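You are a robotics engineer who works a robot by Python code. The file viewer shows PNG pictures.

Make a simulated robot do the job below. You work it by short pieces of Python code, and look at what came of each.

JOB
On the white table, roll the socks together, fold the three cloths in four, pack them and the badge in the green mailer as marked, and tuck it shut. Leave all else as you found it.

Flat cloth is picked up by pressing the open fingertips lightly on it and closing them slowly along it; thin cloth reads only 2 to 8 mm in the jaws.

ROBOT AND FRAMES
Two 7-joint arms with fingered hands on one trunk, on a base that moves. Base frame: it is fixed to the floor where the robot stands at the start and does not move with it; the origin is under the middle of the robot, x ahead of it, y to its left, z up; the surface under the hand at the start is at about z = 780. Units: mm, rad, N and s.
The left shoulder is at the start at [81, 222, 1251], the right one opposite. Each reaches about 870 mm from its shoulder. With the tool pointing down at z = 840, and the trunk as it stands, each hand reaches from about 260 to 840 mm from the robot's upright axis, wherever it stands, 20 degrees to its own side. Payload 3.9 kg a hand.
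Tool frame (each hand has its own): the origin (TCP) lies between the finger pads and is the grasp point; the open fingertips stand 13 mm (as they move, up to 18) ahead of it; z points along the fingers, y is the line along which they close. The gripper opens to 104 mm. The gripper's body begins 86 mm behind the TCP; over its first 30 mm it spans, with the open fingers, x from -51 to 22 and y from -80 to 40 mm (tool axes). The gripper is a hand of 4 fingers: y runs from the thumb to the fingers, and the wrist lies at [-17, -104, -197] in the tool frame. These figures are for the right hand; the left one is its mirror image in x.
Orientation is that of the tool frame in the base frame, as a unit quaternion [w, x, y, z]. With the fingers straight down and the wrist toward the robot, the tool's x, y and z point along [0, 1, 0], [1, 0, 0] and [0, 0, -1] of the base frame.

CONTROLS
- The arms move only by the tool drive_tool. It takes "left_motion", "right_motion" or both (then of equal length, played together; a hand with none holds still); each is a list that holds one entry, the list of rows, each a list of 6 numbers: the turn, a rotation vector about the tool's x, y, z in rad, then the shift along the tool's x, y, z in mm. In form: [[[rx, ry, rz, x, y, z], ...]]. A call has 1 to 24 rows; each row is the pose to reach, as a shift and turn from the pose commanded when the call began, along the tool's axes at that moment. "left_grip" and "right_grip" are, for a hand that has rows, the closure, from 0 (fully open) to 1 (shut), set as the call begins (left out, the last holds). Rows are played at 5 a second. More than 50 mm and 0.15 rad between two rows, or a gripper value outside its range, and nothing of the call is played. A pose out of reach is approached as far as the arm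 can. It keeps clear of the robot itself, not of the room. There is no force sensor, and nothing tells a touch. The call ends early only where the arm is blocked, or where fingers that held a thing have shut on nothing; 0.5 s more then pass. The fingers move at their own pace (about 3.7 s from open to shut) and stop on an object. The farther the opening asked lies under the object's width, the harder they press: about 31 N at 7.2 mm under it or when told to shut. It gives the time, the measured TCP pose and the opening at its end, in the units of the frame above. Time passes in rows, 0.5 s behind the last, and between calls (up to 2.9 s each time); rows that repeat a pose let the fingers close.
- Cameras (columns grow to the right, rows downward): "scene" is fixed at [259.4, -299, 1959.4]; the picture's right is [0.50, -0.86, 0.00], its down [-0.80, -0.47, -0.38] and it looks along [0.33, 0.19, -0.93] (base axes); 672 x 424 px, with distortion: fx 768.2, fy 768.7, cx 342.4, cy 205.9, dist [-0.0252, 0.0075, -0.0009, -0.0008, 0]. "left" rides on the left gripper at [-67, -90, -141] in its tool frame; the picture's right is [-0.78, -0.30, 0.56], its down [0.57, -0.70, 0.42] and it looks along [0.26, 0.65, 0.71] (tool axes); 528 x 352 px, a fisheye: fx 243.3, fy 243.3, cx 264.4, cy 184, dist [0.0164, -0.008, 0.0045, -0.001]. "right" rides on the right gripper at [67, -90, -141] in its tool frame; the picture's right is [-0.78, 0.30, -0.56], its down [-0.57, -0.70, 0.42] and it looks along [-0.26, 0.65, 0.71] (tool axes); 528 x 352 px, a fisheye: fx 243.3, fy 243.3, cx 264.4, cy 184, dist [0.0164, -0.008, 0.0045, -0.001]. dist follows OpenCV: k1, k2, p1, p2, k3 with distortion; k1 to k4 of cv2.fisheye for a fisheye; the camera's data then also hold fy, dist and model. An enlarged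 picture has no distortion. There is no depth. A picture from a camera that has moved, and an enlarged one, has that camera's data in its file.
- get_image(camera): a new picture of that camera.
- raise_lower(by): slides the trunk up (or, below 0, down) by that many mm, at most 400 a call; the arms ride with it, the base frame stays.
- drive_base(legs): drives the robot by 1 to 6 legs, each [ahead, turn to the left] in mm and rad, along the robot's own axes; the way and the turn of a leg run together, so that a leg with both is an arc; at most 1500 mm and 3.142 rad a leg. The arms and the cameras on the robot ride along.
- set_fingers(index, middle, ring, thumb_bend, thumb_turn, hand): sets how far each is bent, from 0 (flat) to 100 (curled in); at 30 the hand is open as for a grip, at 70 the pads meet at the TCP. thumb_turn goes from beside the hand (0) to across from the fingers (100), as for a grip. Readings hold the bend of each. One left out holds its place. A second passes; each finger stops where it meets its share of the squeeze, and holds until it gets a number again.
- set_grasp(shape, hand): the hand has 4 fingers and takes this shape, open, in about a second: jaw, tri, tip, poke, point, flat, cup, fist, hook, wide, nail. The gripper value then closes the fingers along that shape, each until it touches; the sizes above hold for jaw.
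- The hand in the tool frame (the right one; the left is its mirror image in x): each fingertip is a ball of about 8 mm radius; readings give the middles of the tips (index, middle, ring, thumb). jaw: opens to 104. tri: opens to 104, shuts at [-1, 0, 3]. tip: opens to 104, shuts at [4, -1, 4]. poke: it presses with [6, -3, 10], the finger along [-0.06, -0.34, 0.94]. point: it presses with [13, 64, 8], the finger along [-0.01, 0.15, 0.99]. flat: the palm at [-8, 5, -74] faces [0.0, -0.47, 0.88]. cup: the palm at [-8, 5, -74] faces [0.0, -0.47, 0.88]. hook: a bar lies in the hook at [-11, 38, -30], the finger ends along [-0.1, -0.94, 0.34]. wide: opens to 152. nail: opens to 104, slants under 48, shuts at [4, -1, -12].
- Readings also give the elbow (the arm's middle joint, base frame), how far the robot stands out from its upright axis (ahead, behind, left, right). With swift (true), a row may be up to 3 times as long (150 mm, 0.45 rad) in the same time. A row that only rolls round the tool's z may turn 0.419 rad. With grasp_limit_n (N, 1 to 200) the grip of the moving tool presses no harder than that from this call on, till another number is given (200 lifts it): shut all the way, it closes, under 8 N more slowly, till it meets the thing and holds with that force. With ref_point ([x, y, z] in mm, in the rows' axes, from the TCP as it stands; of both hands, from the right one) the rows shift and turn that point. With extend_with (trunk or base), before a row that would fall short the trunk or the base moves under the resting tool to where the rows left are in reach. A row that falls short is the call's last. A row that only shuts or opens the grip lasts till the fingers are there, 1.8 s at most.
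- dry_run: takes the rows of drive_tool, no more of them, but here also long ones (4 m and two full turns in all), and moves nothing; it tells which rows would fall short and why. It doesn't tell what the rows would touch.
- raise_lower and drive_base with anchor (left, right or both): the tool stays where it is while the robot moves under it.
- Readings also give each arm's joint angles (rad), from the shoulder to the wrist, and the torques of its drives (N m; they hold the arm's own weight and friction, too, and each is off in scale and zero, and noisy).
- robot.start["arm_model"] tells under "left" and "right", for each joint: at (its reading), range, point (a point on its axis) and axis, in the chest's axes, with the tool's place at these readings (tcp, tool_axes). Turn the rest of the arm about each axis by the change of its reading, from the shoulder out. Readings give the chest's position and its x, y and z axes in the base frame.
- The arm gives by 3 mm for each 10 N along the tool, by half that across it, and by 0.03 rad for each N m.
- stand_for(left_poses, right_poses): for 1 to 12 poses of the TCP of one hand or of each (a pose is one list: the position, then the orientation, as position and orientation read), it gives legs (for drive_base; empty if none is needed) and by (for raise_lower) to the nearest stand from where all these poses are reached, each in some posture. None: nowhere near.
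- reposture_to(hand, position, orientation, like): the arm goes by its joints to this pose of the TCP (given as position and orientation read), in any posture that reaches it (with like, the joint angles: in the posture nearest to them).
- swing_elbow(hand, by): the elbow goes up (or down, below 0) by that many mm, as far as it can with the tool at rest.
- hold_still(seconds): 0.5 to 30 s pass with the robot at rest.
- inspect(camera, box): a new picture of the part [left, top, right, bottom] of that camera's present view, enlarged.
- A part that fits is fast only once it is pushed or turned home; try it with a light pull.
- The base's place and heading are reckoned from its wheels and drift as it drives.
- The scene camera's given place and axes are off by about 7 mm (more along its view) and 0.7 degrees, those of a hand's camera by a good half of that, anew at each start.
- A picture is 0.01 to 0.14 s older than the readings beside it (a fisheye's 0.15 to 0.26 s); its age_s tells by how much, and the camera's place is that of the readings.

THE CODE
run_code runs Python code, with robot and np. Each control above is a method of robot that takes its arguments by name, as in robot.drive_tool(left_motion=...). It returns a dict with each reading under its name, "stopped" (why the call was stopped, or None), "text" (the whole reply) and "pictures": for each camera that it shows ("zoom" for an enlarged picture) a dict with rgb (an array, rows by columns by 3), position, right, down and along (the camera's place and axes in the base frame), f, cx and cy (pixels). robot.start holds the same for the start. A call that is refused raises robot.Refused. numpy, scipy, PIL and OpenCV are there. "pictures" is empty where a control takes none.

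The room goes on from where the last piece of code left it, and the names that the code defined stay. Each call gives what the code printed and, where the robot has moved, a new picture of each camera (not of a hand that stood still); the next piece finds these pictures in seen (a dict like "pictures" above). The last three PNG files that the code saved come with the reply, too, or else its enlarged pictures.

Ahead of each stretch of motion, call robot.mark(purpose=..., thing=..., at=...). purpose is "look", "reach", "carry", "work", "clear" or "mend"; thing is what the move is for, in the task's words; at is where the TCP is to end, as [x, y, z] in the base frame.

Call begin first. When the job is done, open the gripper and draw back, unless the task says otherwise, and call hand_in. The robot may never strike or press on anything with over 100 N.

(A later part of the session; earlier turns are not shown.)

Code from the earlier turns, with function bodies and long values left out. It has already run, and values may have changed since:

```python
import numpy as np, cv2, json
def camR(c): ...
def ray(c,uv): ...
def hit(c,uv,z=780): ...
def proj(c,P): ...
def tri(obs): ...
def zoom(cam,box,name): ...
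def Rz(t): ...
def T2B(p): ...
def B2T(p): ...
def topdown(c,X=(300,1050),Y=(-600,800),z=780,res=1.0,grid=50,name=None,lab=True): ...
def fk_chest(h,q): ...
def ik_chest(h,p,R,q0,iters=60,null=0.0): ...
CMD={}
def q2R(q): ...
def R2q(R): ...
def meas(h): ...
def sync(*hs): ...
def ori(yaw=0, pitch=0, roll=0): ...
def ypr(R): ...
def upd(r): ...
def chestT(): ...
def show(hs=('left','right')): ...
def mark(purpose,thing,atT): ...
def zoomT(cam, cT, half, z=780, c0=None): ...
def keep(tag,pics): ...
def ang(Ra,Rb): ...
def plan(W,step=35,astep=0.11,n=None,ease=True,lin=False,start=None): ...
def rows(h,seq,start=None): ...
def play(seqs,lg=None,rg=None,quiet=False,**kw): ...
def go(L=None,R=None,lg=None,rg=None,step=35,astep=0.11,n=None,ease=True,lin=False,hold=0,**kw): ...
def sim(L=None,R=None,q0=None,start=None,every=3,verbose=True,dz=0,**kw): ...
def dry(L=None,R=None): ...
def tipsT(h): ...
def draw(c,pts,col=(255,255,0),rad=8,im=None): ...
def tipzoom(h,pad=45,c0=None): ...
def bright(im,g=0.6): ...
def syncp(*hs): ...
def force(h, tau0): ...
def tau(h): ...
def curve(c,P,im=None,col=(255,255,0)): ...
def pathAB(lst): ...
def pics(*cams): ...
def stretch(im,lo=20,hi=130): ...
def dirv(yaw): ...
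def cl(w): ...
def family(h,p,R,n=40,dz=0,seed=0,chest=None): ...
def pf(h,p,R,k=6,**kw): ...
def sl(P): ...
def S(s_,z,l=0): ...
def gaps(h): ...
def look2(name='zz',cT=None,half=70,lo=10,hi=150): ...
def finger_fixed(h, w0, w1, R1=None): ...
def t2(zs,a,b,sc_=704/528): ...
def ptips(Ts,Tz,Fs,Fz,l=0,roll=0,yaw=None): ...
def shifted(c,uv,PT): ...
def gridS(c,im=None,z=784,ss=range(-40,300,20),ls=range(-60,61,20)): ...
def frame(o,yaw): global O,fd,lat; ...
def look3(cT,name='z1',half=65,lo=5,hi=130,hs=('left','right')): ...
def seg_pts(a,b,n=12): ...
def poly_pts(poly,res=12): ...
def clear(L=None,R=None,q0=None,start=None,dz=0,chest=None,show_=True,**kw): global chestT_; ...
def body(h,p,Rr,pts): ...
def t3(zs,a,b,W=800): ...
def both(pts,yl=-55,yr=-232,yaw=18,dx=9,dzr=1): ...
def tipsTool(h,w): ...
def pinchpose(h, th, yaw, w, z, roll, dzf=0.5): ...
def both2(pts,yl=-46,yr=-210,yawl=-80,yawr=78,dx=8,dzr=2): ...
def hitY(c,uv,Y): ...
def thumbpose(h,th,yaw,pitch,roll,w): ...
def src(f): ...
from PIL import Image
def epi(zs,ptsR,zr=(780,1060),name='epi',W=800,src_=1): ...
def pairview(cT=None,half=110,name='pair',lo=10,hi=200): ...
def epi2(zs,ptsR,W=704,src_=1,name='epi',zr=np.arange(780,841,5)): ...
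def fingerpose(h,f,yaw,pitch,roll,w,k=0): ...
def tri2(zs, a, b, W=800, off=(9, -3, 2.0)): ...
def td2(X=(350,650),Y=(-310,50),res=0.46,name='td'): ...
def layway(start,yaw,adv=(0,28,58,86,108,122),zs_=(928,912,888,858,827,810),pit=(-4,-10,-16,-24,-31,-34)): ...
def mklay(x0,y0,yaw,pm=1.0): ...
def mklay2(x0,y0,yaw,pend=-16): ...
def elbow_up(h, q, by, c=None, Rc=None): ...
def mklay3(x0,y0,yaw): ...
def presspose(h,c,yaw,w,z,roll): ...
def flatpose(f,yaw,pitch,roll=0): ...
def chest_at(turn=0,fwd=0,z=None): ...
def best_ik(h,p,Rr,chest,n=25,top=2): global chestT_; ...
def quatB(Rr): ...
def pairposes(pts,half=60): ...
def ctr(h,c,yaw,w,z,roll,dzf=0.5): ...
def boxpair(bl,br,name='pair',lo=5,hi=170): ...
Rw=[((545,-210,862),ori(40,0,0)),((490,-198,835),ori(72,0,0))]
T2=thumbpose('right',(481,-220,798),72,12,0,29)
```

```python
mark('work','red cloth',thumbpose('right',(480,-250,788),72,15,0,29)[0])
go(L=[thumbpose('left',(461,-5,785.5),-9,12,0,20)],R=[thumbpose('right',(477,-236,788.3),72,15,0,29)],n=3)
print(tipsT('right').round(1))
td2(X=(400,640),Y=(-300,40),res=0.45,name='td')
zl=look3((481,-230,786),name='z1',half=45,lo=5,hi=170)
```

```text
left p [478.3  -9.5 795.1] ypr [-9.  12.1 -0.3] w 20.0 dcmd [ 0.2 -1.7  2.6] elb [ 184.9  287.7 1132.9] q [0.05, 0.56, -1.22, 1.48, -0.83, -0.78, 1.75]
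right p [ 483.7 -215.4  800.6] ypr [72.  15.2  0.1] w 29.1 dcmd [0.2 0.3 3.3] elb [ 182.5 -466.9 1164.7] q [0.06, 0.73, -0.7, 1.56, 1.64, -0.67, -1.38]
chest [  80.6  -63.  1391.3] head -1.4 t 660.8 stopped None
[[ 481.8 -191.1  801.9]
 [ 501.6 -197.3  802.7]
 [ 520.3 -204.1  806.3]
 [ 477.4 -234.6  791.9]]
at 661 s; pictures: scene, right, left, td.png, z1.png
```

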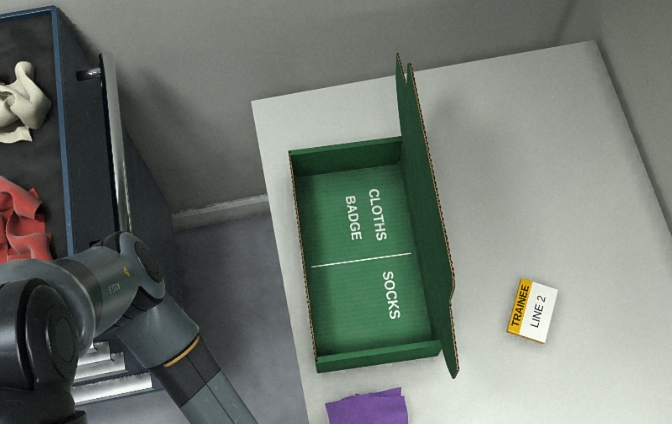

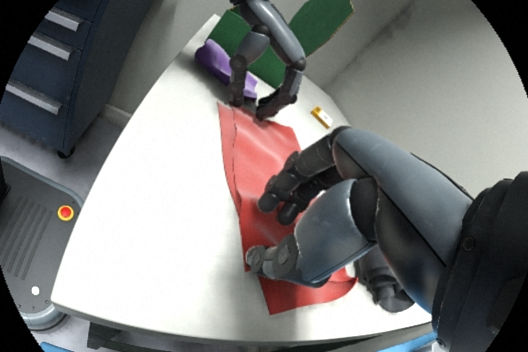

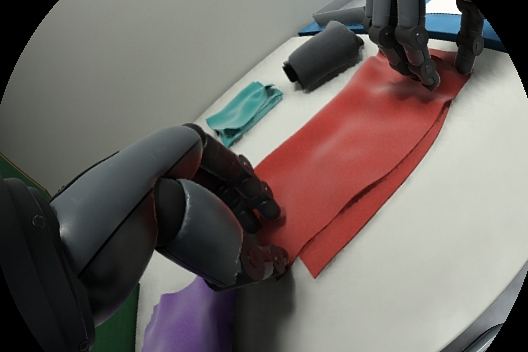

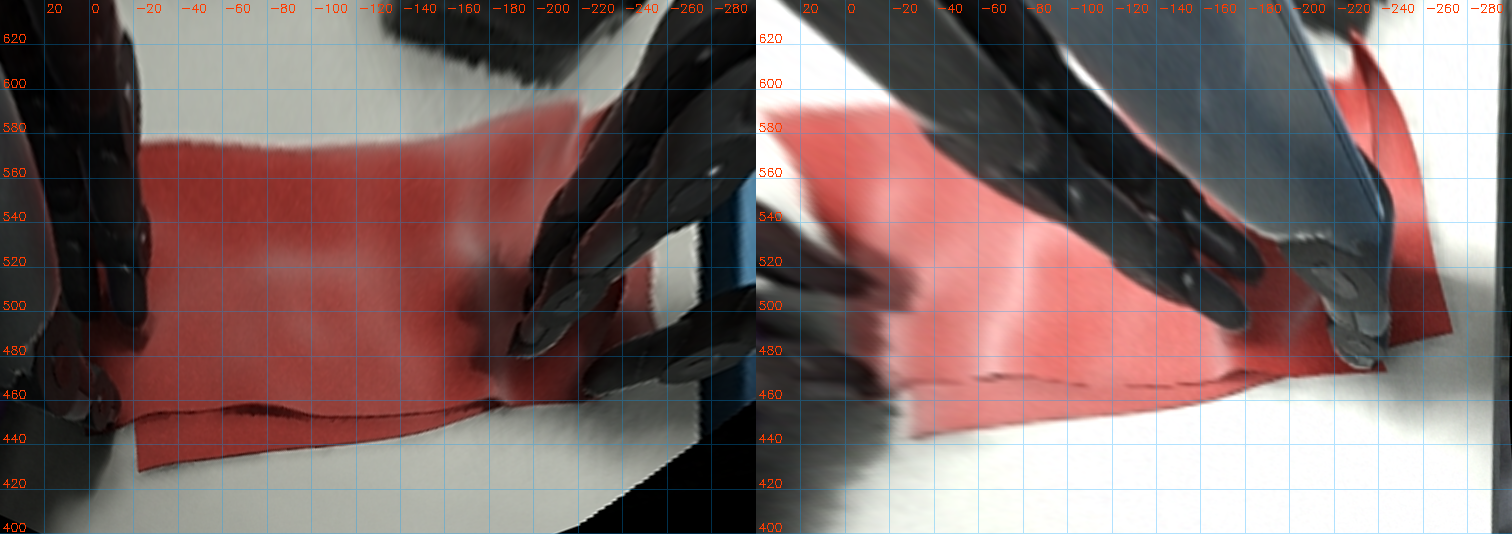

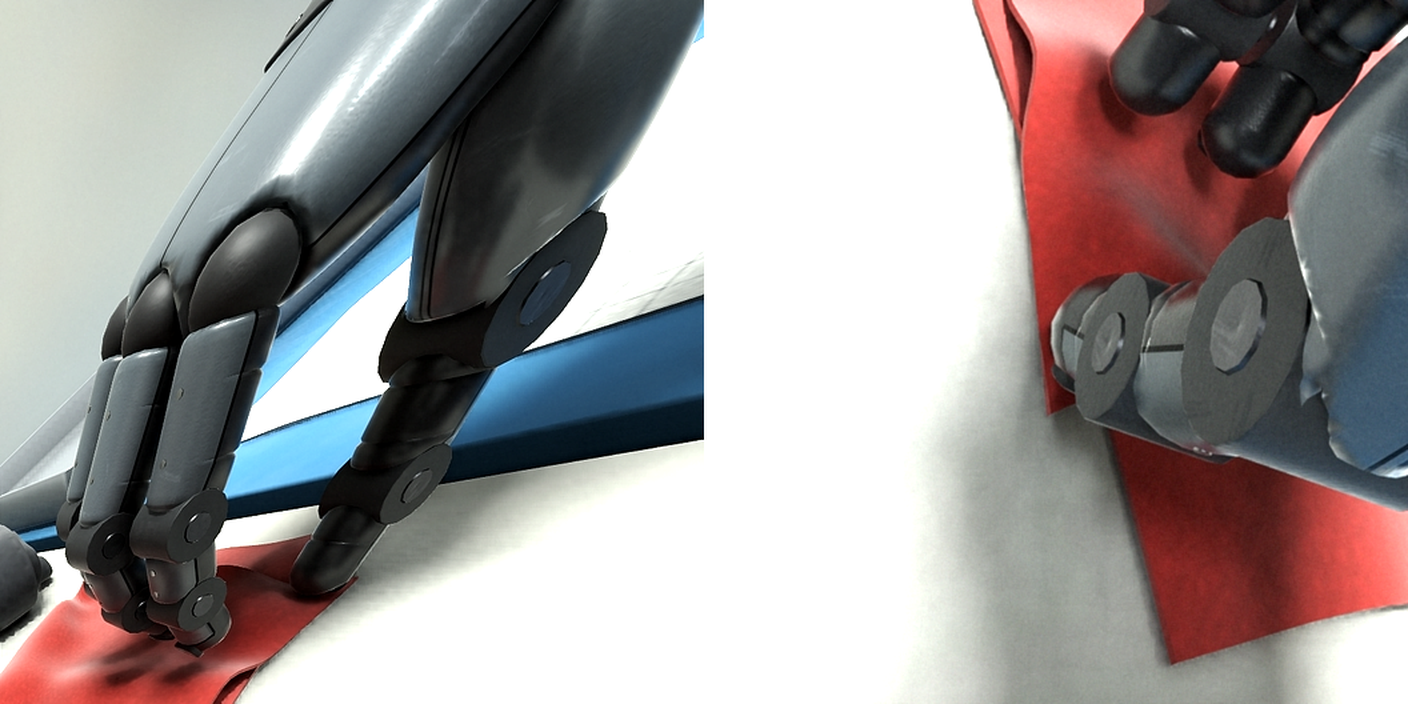

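```python
mark('work','red cloth',thumbpose('left',(433,-30,786),-9,16,0,20)[0])
Lw=[thumbpose('left',(459,-6,797),-9,13,0,20),thumbpose('left',(437,-26,798),-9,16,0,20),thumbpose('left',(433,-28,785.3),-9,16,0,20)]
r=clear(L=Lw)
go(L=Lw,step=14)
print(tipsT('left').round(1))
td2(X=(400,640),Y=(-300,40),res=0.45,name='td')
zl=look3((440,-25,786),name='z1',half=40,lo=5,hi=170)
```

```text
left n 2 ikerr 0.0 margin 0.92 (2, 1) {'lid': (148, 'fing', 0), 'walls': (145, 'wrist', 0), 'cab': (124, 'elbow', 1)} q [0.0, 0.52, -1.25, 1.45, -1.01, -0.83, 1.86] elb [ 168.4  276.2 1126. ]
arms (122, 'fing', 'fing', 1)
left p [448.8 -32.2 795.9] ypr [-9.  16.1 -0.1] w 19.0 dcmd [-0.8 -1.6  2.5] elb [ 170.   276.8 1127.1] q [0.01, 0.52, -1.26, 1.45, -1.01, -0.84, 1.86]
chest [  80.5  -62.8 1391.8] head -1.4 t 662.2 stopped None
[[466.1 -43.4 797.5]
 [468.5 -23.6 797.4]
 [469.7  -4.2 800.1]
 [433.  -30.  788.2]]
at 662 s; pictures: scene, left, td.png, z1.png
```

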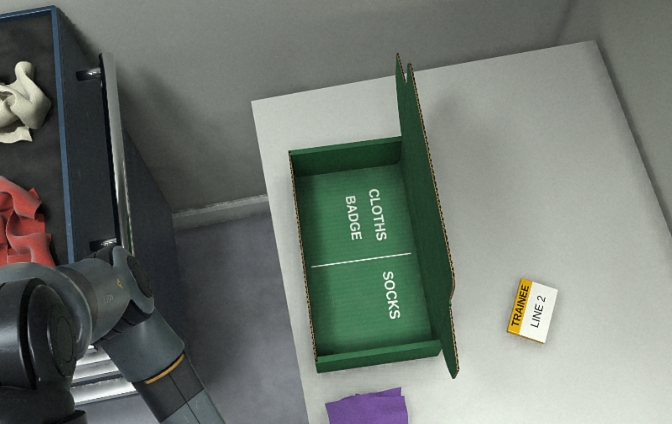

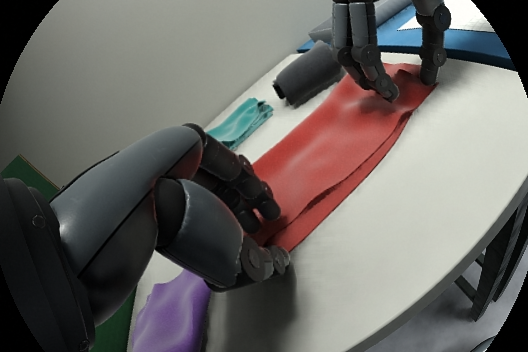

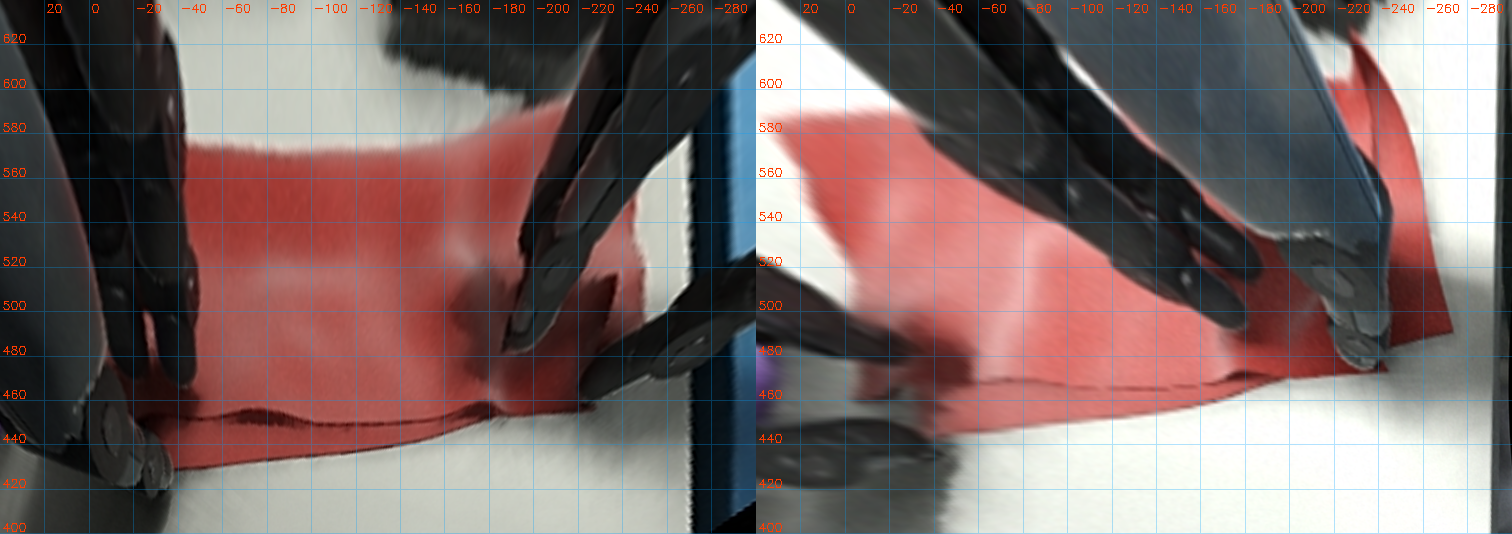

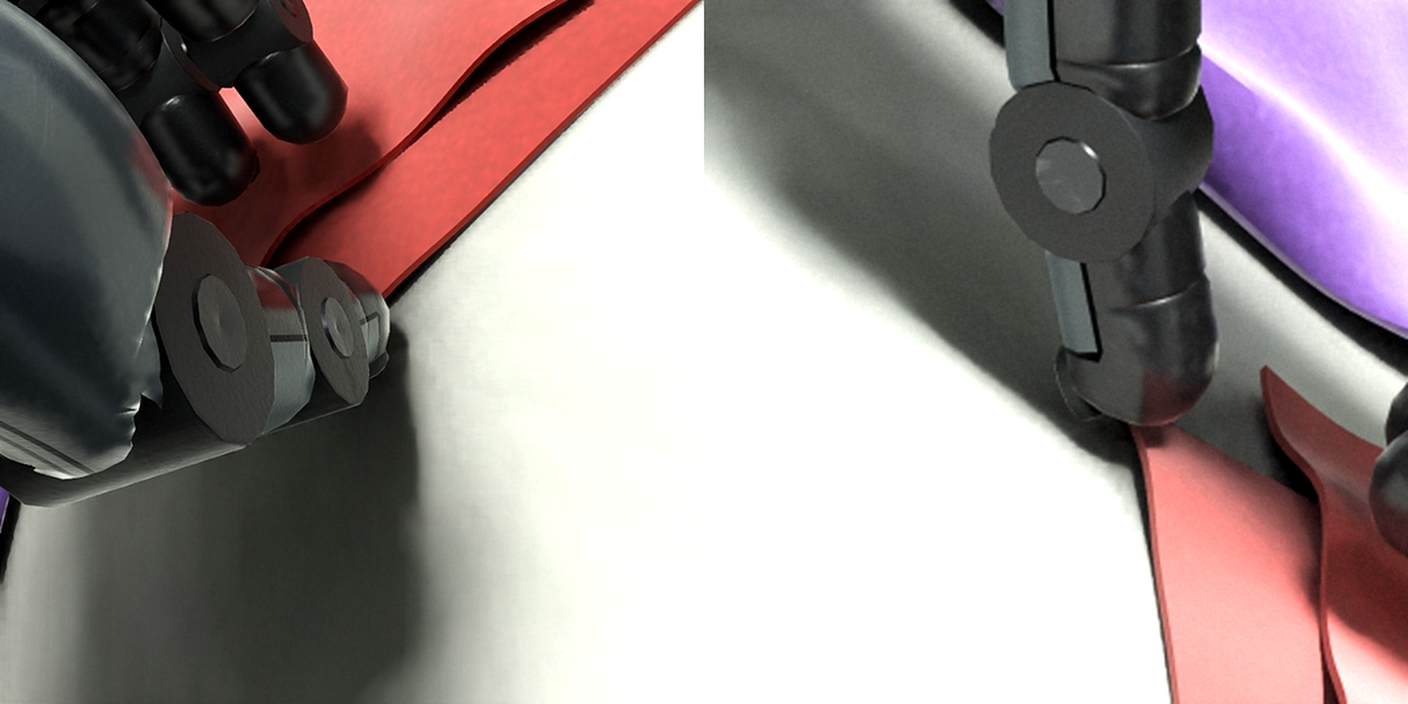

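```python
go(L=[thumbpose('left',(434,-30,792),-9,16,0,20),thumbpose('left',(436,-36,792),-9,16,0,20),thumbpose('left',(436,-36,785),-9,16,0,20)],n=3,ease=False,lin=True)
go(L=[thumbpose('left',(437,-24,785),-9,16,0,20)],R=[thumbpose('right',(477,-240,788.0),72,15,0,29)],n=3)
td2(X=(400,640),Y=(-300,40),res=0.45,name='td')
zl=look3((440,-25,786),name='z1',half=40,lo=5,hi=170)
```

```text
left p [451.8 -40.1 795.8] ypr [-9.1 16.1 -0.1] w 19.9 dcmd [-0.8 -1.4  2.7] elb [ 171.8  269.9 1124.2] q [0.01, 0.5, -1.26, 1.44, -1.0, -0.85, 1.85]
chest [  80.7  -63.  1391.8] head -1.4 t 663.1 stopped None
left p [453.9 -28.9 796. ] ypr [-9.  16.1 -0.1] w 18.8 dcmd [ 0.3 -2.3  2.9] elb [ 171.2  278.3 1128. ] q [0.01, 0.52, -1.25, 1.45, -1.0, -0.83, 1.86]
right p [ 483.6 -218.5  800.6] ypr [72.  15.2  0.1] w 29.3 dcmd [0.1 1.2 3.6] elb [ 181.7 -467.7 1166. ] q [0.06, 0.73, -0.69, 1.56, 1.65, -0.68, -1.39]
chest [  80.4  -62.9 1391.7] head -1.4 t 664.1 stopped None
at 664 s; pictures: scene, left, td.png, z1.png
```

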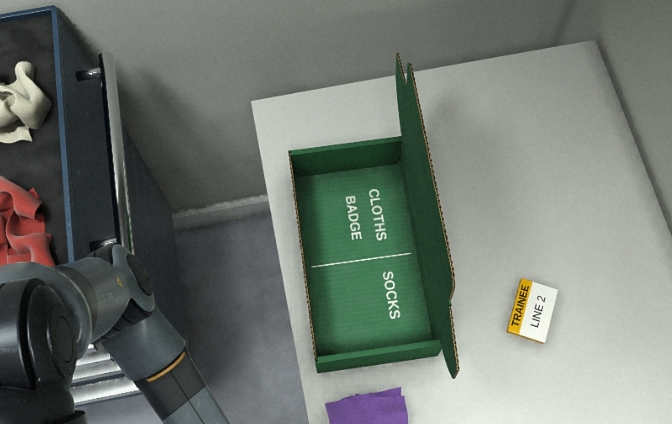

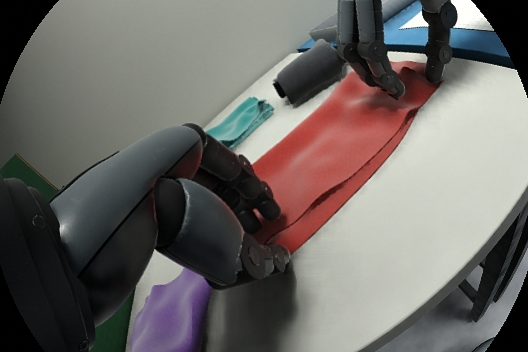

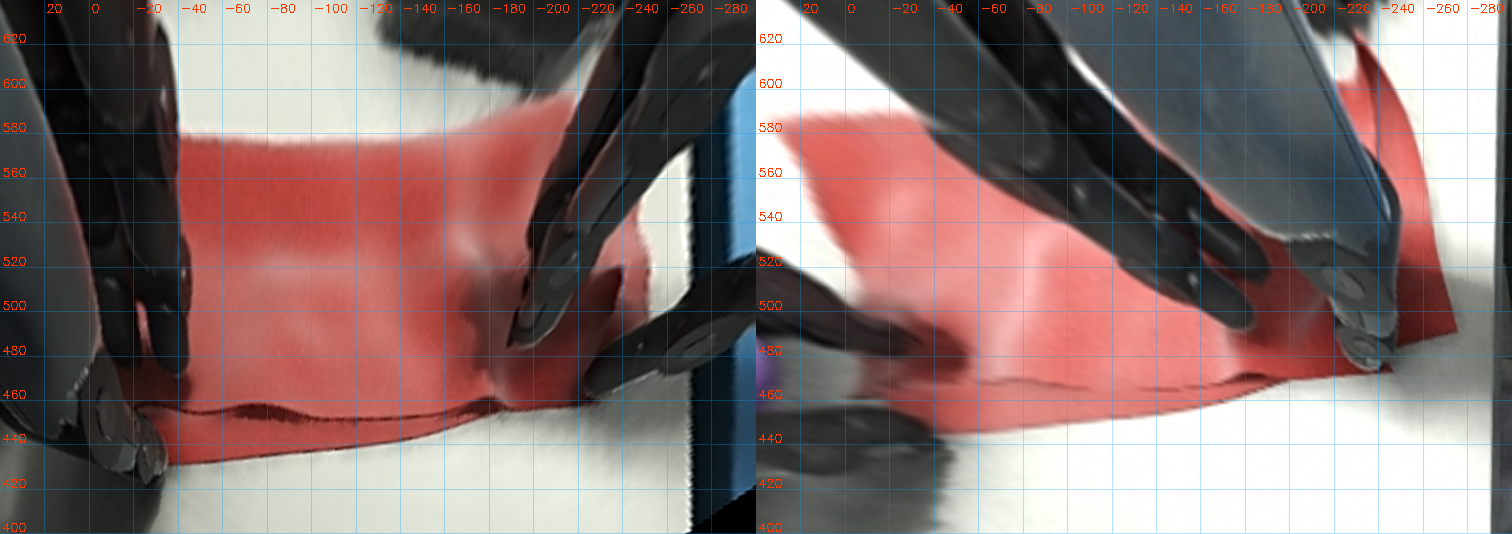

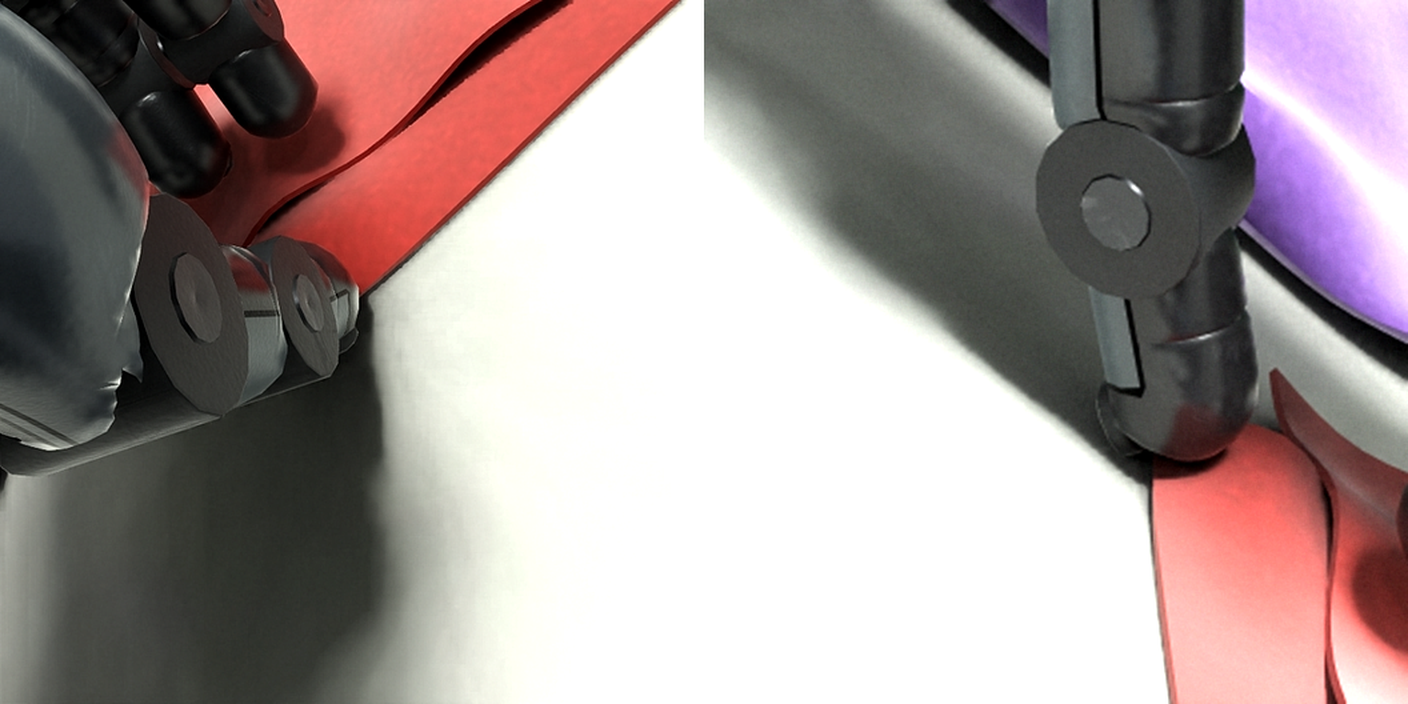

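```python
go(L=[thumbpose('left',(438,-12,784.6),-9,16,0,20)],R=[thumbpose('right',(473,-241,788.7),72,15,0,29)],n=3)
td2(X=(400,640),Y=(-300,40),res=0.45,name='td')
P=pics('left','right')
a=zoomT('right',(440,-15,786),40,z=786,c0=P['right']); b=zoomT('right',(480,-245,786),40,z=786,c0=P['right'])
Image.fromarray(np.hstack([stretch(z['rgb'],5,170) for z in (a,b)])).resize((1408,704),Image.LANCZOS).save('z1.png')
```

```text
left p [454.4 -16.9 796.3] ypr [-9.  16.1 -0.3] w 18.9 dcmd [-0.2 -2.2  3.6] elb [ 169.5  286.5 1131.1] q [0.0, 0.56, -1.24, 1.47, -1.01, -0.81, 1.87]
right p [ 479.8 -220.5  801.4] ypr [71.9 15.2 -0.1] w 30.0 dcmd [0.2 0.3 3.7] elb [ 178.5 -470.3 1167. ] q [0.05, 0.74, -0.69, 1.57, 1.65, -0.67, -1.39]
chest [  80.3  -63.2 1391.7] head -1.4 t 665.1 stopped None
at 665 s; pictures: scene, right, left, td.png, z1.png
```

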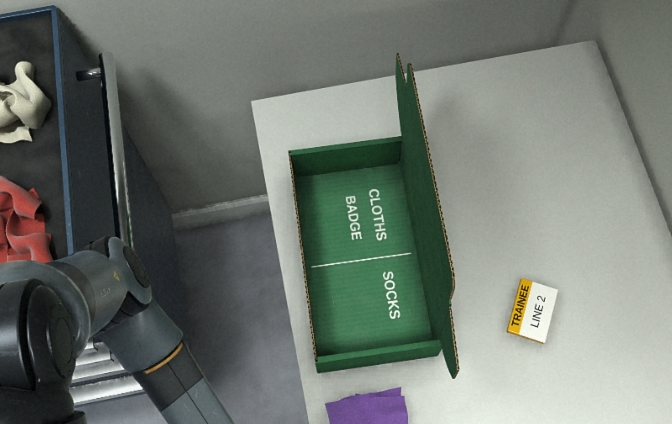

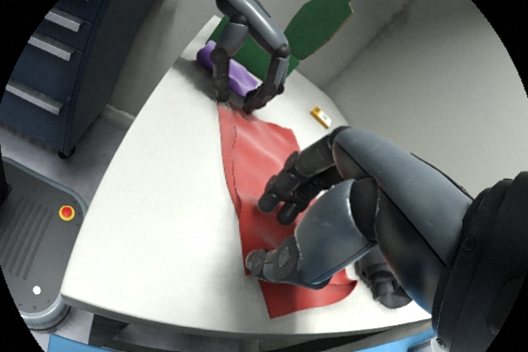

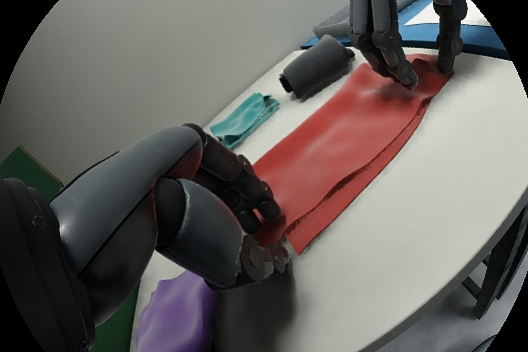

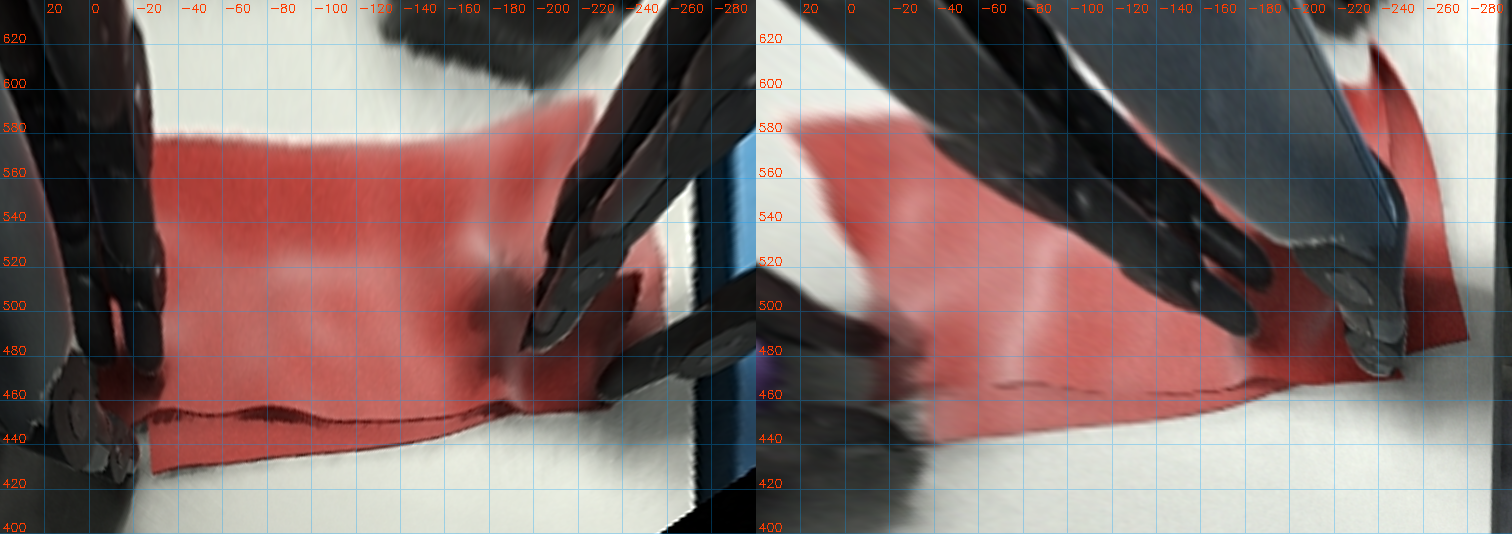

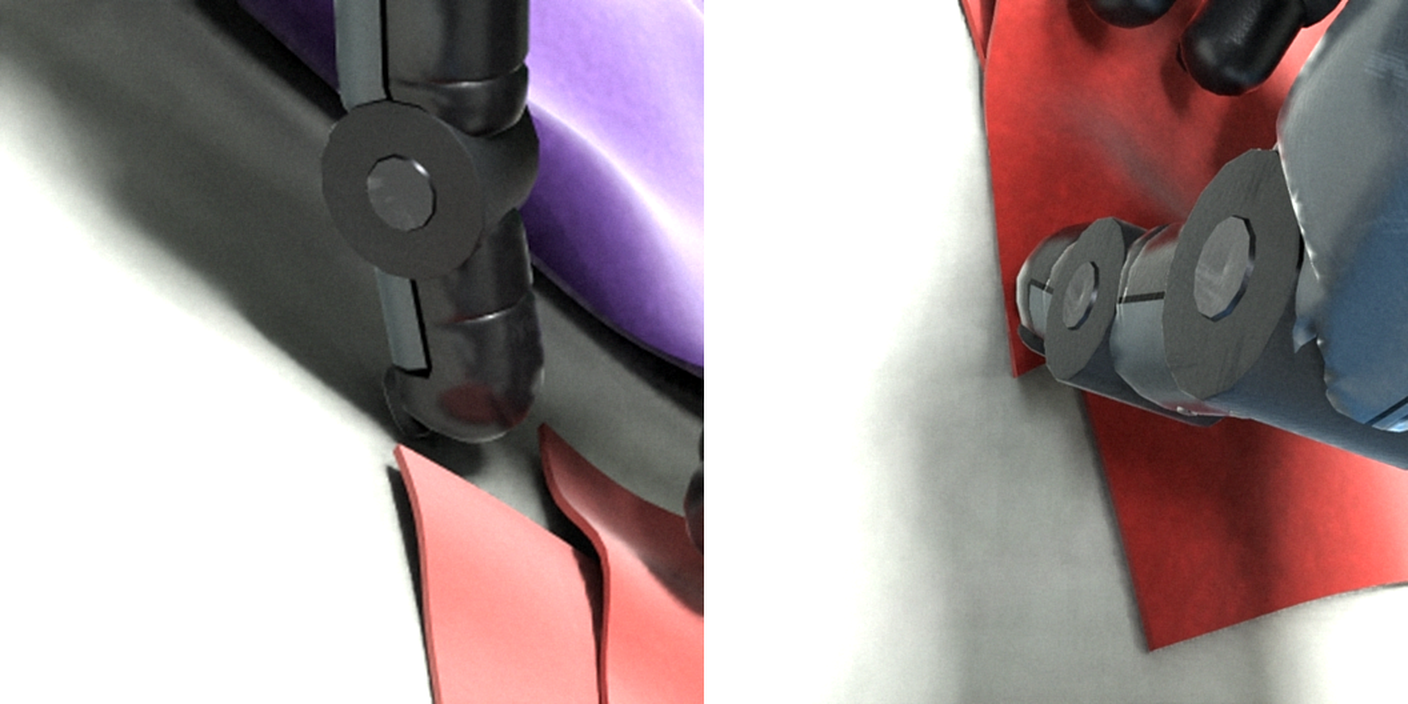

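```python
mark('mend','red cloth',thumbpose('left',(438,-35,785),-9,14,0,20)[0])
Lw=[thumbpose('left',(437,-18,795),-9,16,0,20),thumbpose('left',(438,-50,796),-9,16,0,20),thumbpose('left',(439,-54,784.6),-9,16,0,20)]
Rr_=thumbpose('right',(473,-241,790.8),72,15,0,29)
go(L=Lw,R=[CMD['right'],CMD['right'],Rr_],n=5,ease=False)
print(tipsT('left')[3],tipsT('right')[3])
go(L=[thumbpose('left',(439,-40,784.6),-9,16,0,20)],n=4)
td2(X=(400,640),Y=(-300,40),res=0.45,name='td')
P=pics('left','right')
a=zoomT('right',(440,-25,786),40,z=786,c0=P['right']); b=zoomT('right',(480,-245,786),40,z=786,c0=P['right'])
Image.fromarray(np.hstack([stretch(z['rgb'],5,170) for z in (a,b)])).resize((1408,704),Image.LANCZOS).save('z1.png')
```

```text
left p [455.1 -58.  795.6] ypr [-9.1 16.1 -0.1] w 19.6 dcmd [-0.5 -1.4  2.9] elb [ 175.5  255.9 1118.8] q [0.03, 0.44, -1.27, 1.4, -0.99, -0.86, 1.83]
right p [ 479.1 -221.4  801.6] ypr [72.  15.   0.1] w 30.6 dcmd [-0.5 -0.7  1.8] elb [ 178.4 -470.1 1168. ] q [0.05, 0.74, -0.69, 1.57, 1.65, -0.67, -1.39]
chest [  80.6  -63.1 1391.9] head -1.4 t 666.6 stopped None
[439.4 -55.7 789.4] [ 470.8 -243.   792.8]
left p [455.6 -45.6 796.3] ypr [-9.1 16.1 -0.1] w 19.2 dcmd [-0.  -2.9  3.6] elb [ 173.6  265.7 1122. ] q [0.02, 0.48, -1.26, 1.43, -1.0, -0.84, 1.84]
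chest [  80.7  -63.2 1391.9] head -1.4 t 667.7 stopped None
at 668 s; pictures: scene, left, td.png, z1.png
```

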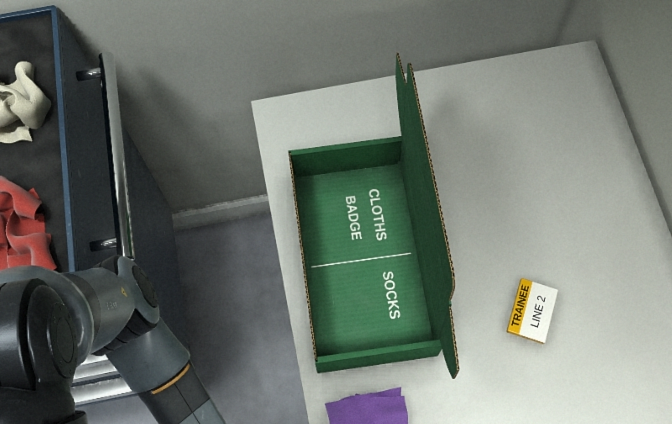

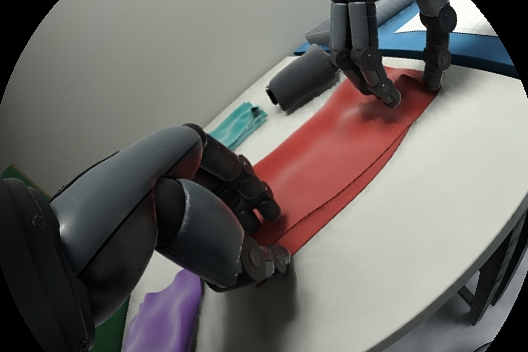

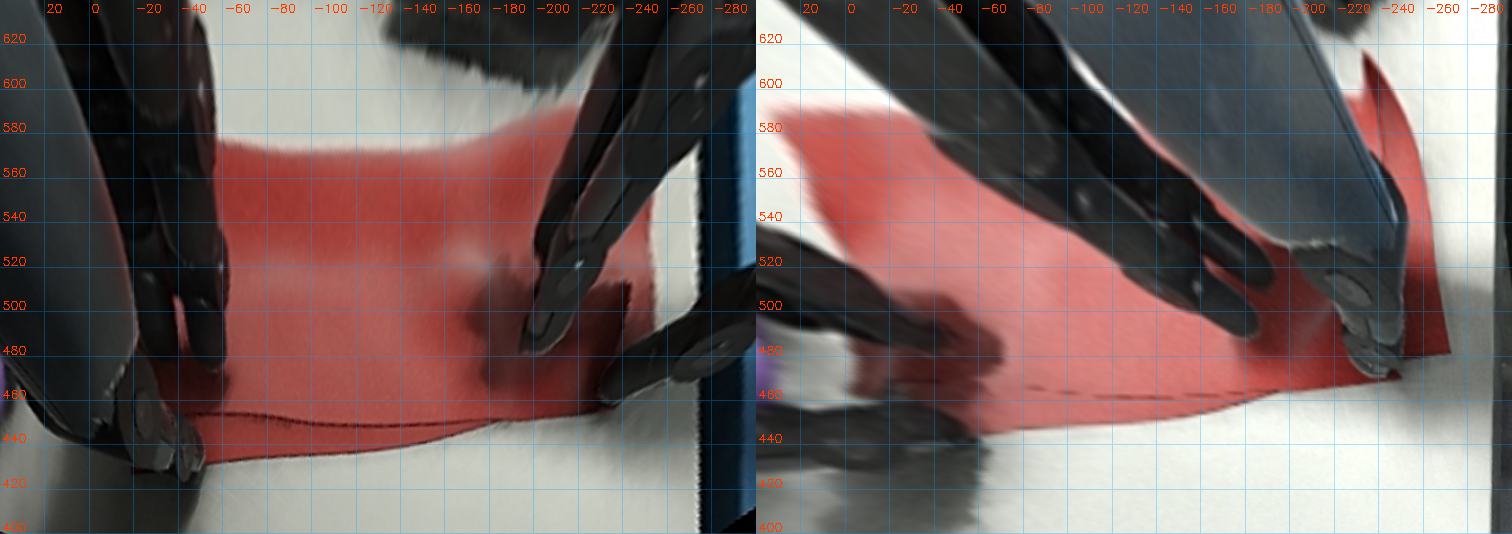

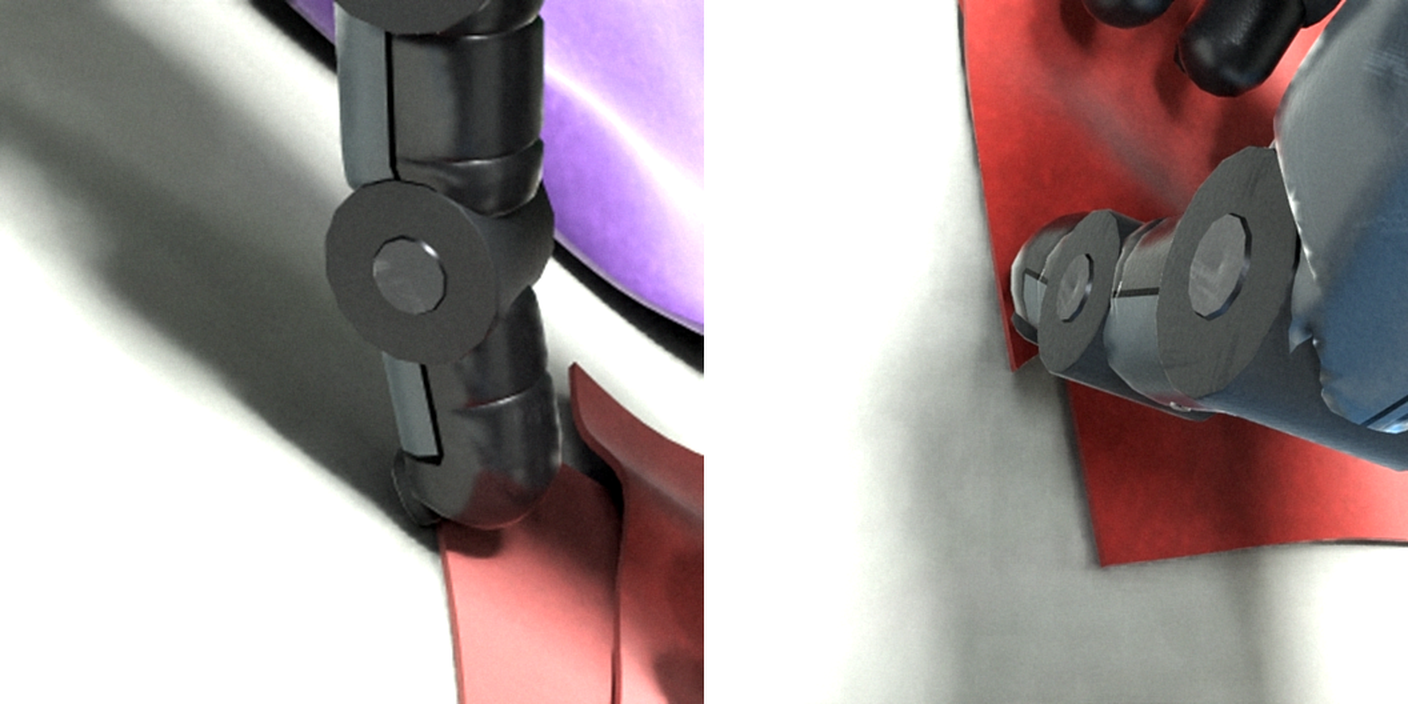

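```python
mark('work','red cloth',thumbpose('left',(441,-23,785),-9,16,0,20)[0])
go(L=[thumbpose('left',(441,-23,784.6),-9,16,0,20)],n=5)
td2(X=(400,640),Y=(-300,40),res=0.45,name='td')
P=pics('left','right')
a=zoomT('right',(440,-15,786),40,z=786,c0=P['right']); b=zoomT('right',(480,-245,786),40,z=786,c0=P['right'])
Image.fromarray(np.hstack([stretch(z['rgb'],5,170) for z in (a,b)])).resize((1408,704),Image.LANCZOS).save('z1.png')
```

```text
left p [457.2 -28.5 796.4] ypr [-9.  16.1 -0.1] w 19.0 dcmd [-0.4 -2.8  3.7] elb [ 174.7  279.3 1128.1] q [0.02, 0.53, -1.26, 1.45, -1.0, -0.83, 1.87]
chest [  80.6  -63.4 1391.9] head -1.4 t 669.1 stopped None
at 669 s; pictures: scene, left, td.png, z1.png
```

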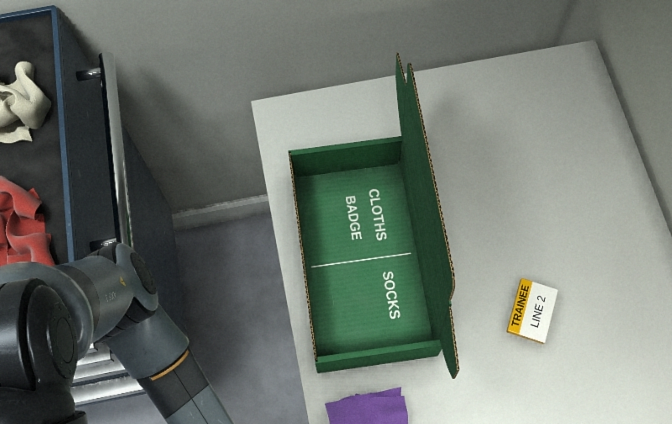

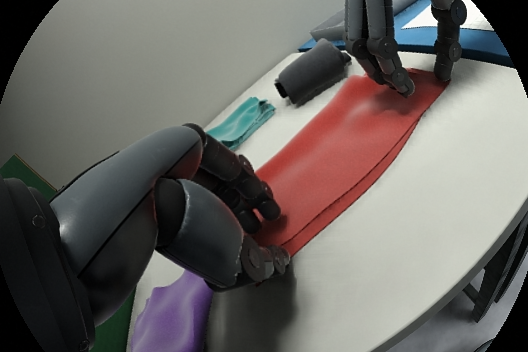

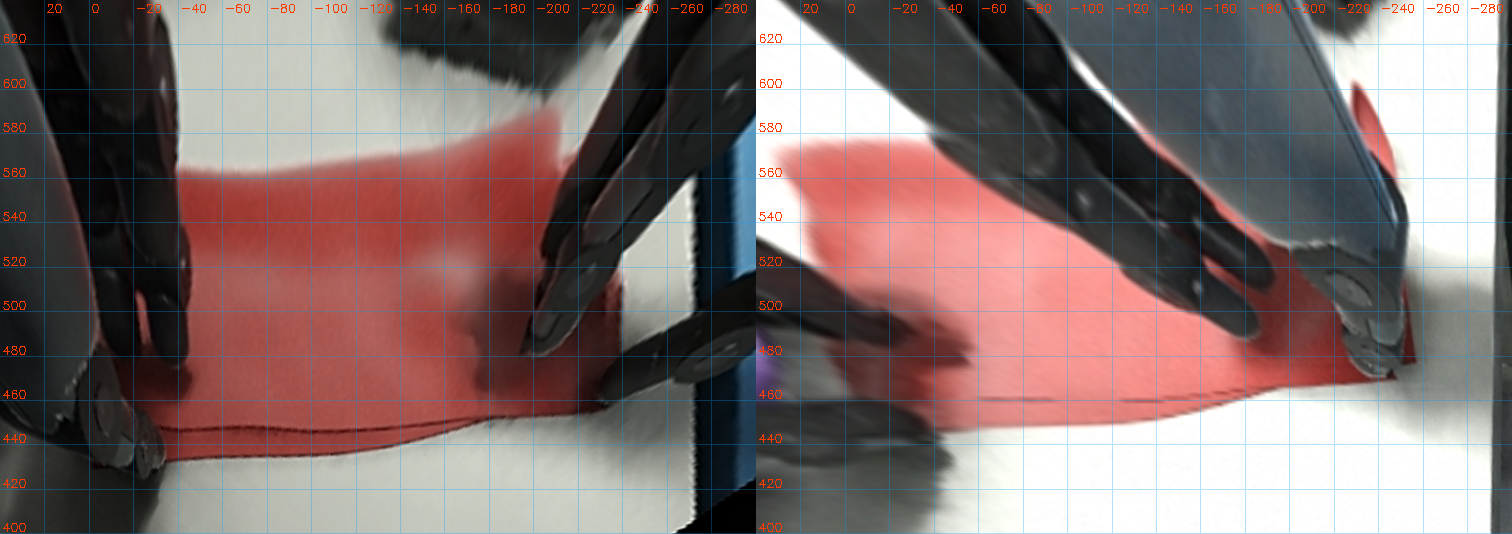

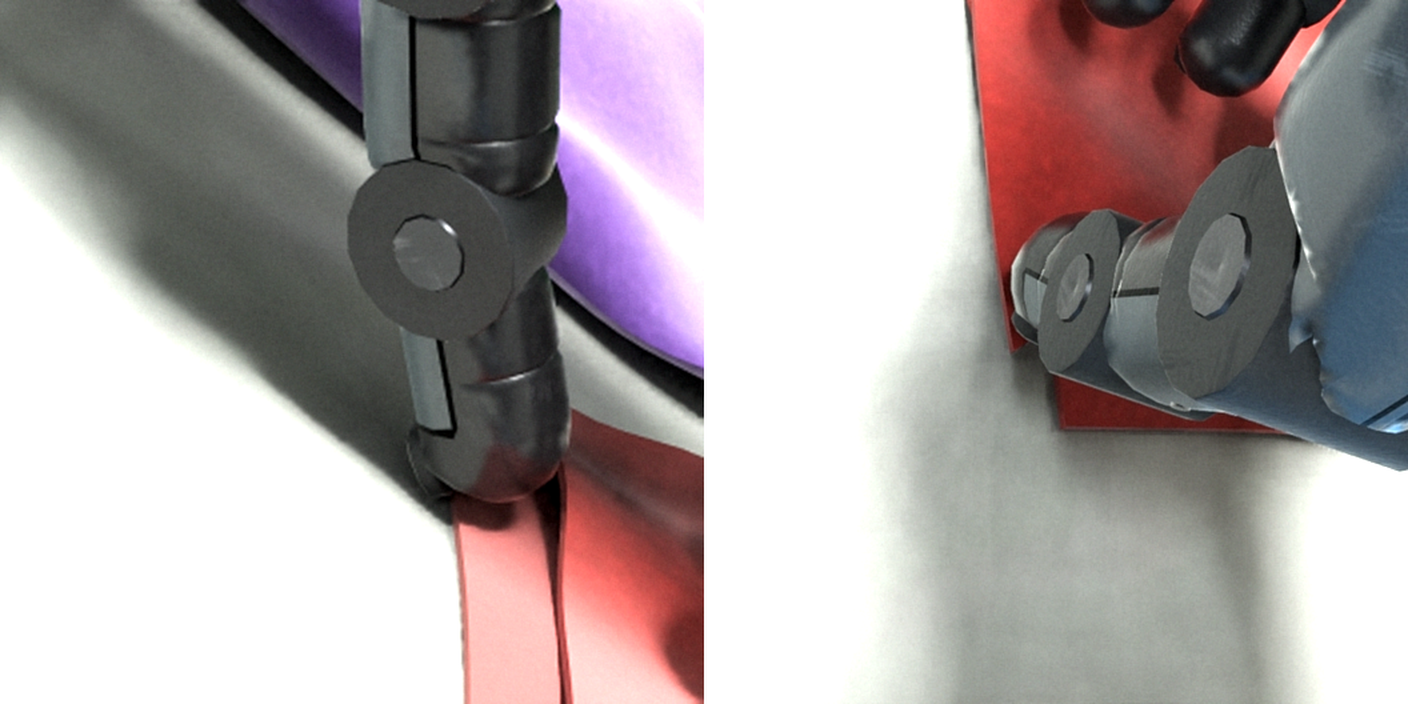

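```python
go(L=[thumbpose('left',(440,-16,784.6),-9,16,0,20)],n=2,quiet=True)
Lw=[thumbpose('left',(437,-16,803),-9,14,0,20),((470,-45,850),ori(-35,5,0)),((500,-85,872),ori(-70,0,0))]
Rw=[thumbpose('right',(470,-243,810),72,13,0,29),((480,-250,860),ori(66,6,0)),((470,-275,900),ori(60,0,0))]
r=clear(L=Lw,R=Rw)
```

```text
left n 12 ikerr 0.0 margin 0.71 (4, 7) {'lid': (77, 'fore1', 11), 'walls': (148, 'wrist', 0), 'cab': (125, 'elbow', 0)} q [0.92, 0.74, -1.81, 1.74, 0.34, -0.34, 0.75] elb [ 388.9  293.7 1264. ]
right n 12 ikerr 0.1 margin 0.45 (4, 11) {'lid': (336, 'fing', 1), 'walls': (383, 'fing', 0), 'cab': (650, 'fing', 0)} q [-0.08, 1.03, -0.65, 2.06, 1.02, -0.7, -0.48] elb [ 143.6 -527.3 1227. ]
arms (96, 'fing', 'fing', 11)
at 670 s; pictures: scene, left
```

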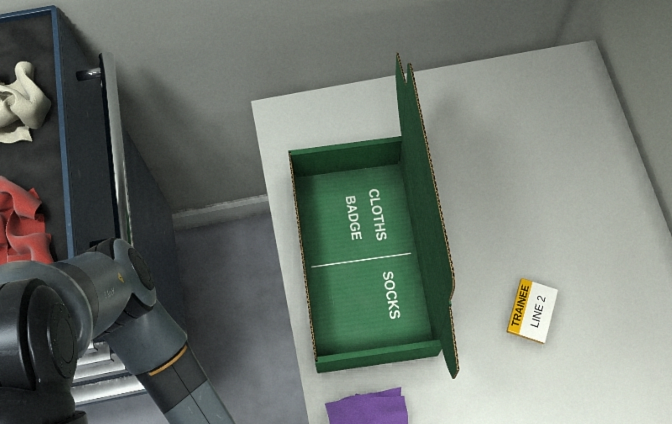

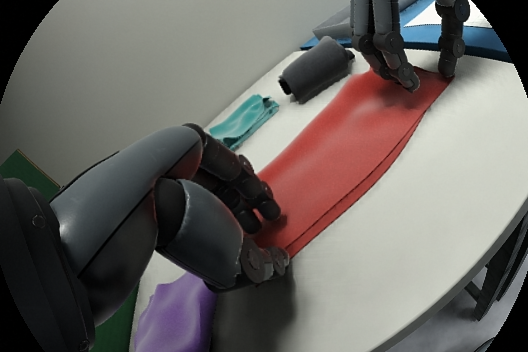

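```python
Lw=[thumbpose('left',(437,-16,803),-9,14,0,20),((470,-50,848),ori(-40,5,0)),((500,-110,852),ori(-88,0,0))]
Rw=[thumbpose('right',(470,-243,810),72,13,0,29),((460,-280,875),ori(62,6,0)),((425,-345,915),ori(48,4,0))]
r=clear(L=Lw,R=Rw)
st={'left':Lw[-1],'right':Rw[-1]}
lay2=[(0,925,0),(8,897,-4),(42,884,-9),(75,864,-13),(102,836,-17),(122,814,-19),(129,806,-19)]
L2=[((500,-115,792),ori(-90,0,0))]+[((500,-70-a,z),ori(-90,p,0)) for a,z,p in lay2]
r2=clear(L=L2,q0=r,start=st)
t=dry(L=Lw,R=Rw)
```

```text
left n 15 ikerr 0.0 margin 0.44 (3, 14) {'lid': (67, 'elbow', 13), 'walls': (148, 'wrist', 0), 'cab': (125, 'elbow', 0)} q [1.18, 0.54, -2.12, 1.53, 0.4, -0.02, 0.76] elb [ 436.8  225.4 1300.2]
right n 15 ikerr 0.0 margin 0.35 (4, 14) {'lid': (336, 'fing', 0), 'walls': (383, 'fing', 0), 'cab': (650, 'fing', 0)} q [-0.44, 1.21, -0.41, 2.17, 1.09, -0.45, -0.46] elb [  76.1 -550.1 1285.4]
arms (138, 'fing', 'fing', 0)
left n 13 ikerr 0.3 margin 0.03 (3, 10) {'lid': (62, 'elbow', 2), 'walls': (191, 'wrist', 1), 'cab': (392, 'elbow', 1)} q [1.36, -0.11, -2.27, 1.09, 1.72, -0.33, -0.05] elb [ 419.9   39.  1297.4]
arms (86, 'wrist', 'fing', 12)
every row is in reach
left fingertips at the last pose, as now bent (base frame): [[230.0, -455.0, 850.0], [243.0, -468.0, 850.0], [257.0, -482.0, 854.0], [263.0, -436.0, 851.0]]
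right fingertips at the last pose, as now bent (base frame): [[45.0, -538.0, 914.0], [46.0, -558.0, 914.0], [44.0, -578.0, 918.0], [0.0, -547.0, 912.0]]
at 670 s; pictures: scene
```

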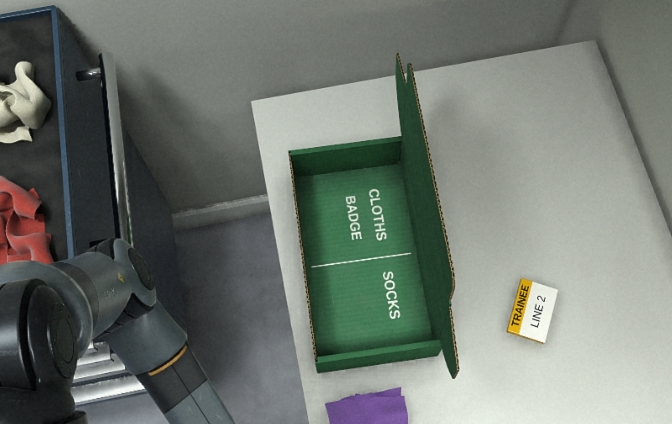

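```python
Lw=[thumbpose('left',(437,-16,803),-9,14,0,20),((470,-50,848),ori(-40,5,0)),((500,-105,856),ori(-86,0,0))]
mark('reach','red cloth',Lw[-1][0])
go(L=Lw[:1],R=Rw[:1],n=1,quiet=True)
go(L=Lw[1:],R=Rw[1:],lg=cl(60))
td2(X=(390,640),Y=(-300,50),res=0.45,name='td')
```

```text
left p [ 500.2 -106.2  857.4] ypr [-85.9   0.1  -0.1] w 57.0 dcmd [ 0.2 -1.2  1.4] elb [ 433.2  237.8 1299.3] q [1.17, 0.58, -2.09, 1.58, 0.41, -0.06, 0.75]
right p [ 425.2 -345.9  916.8] ypr [48.   4.2  0. ] w 29.7 dcmd [ 0.2 -0.9  1.8] elb [  77.1 -551.3 1288.9] q [-0.44, 1.22, -0.41, 2.17, 1.1, -0.44, -0.46]
chest [  81.3  -63.5 1391.4] head -1.4 t 674.2 stopped None
at 674 s; pictures: scene, right, left, td.png
```

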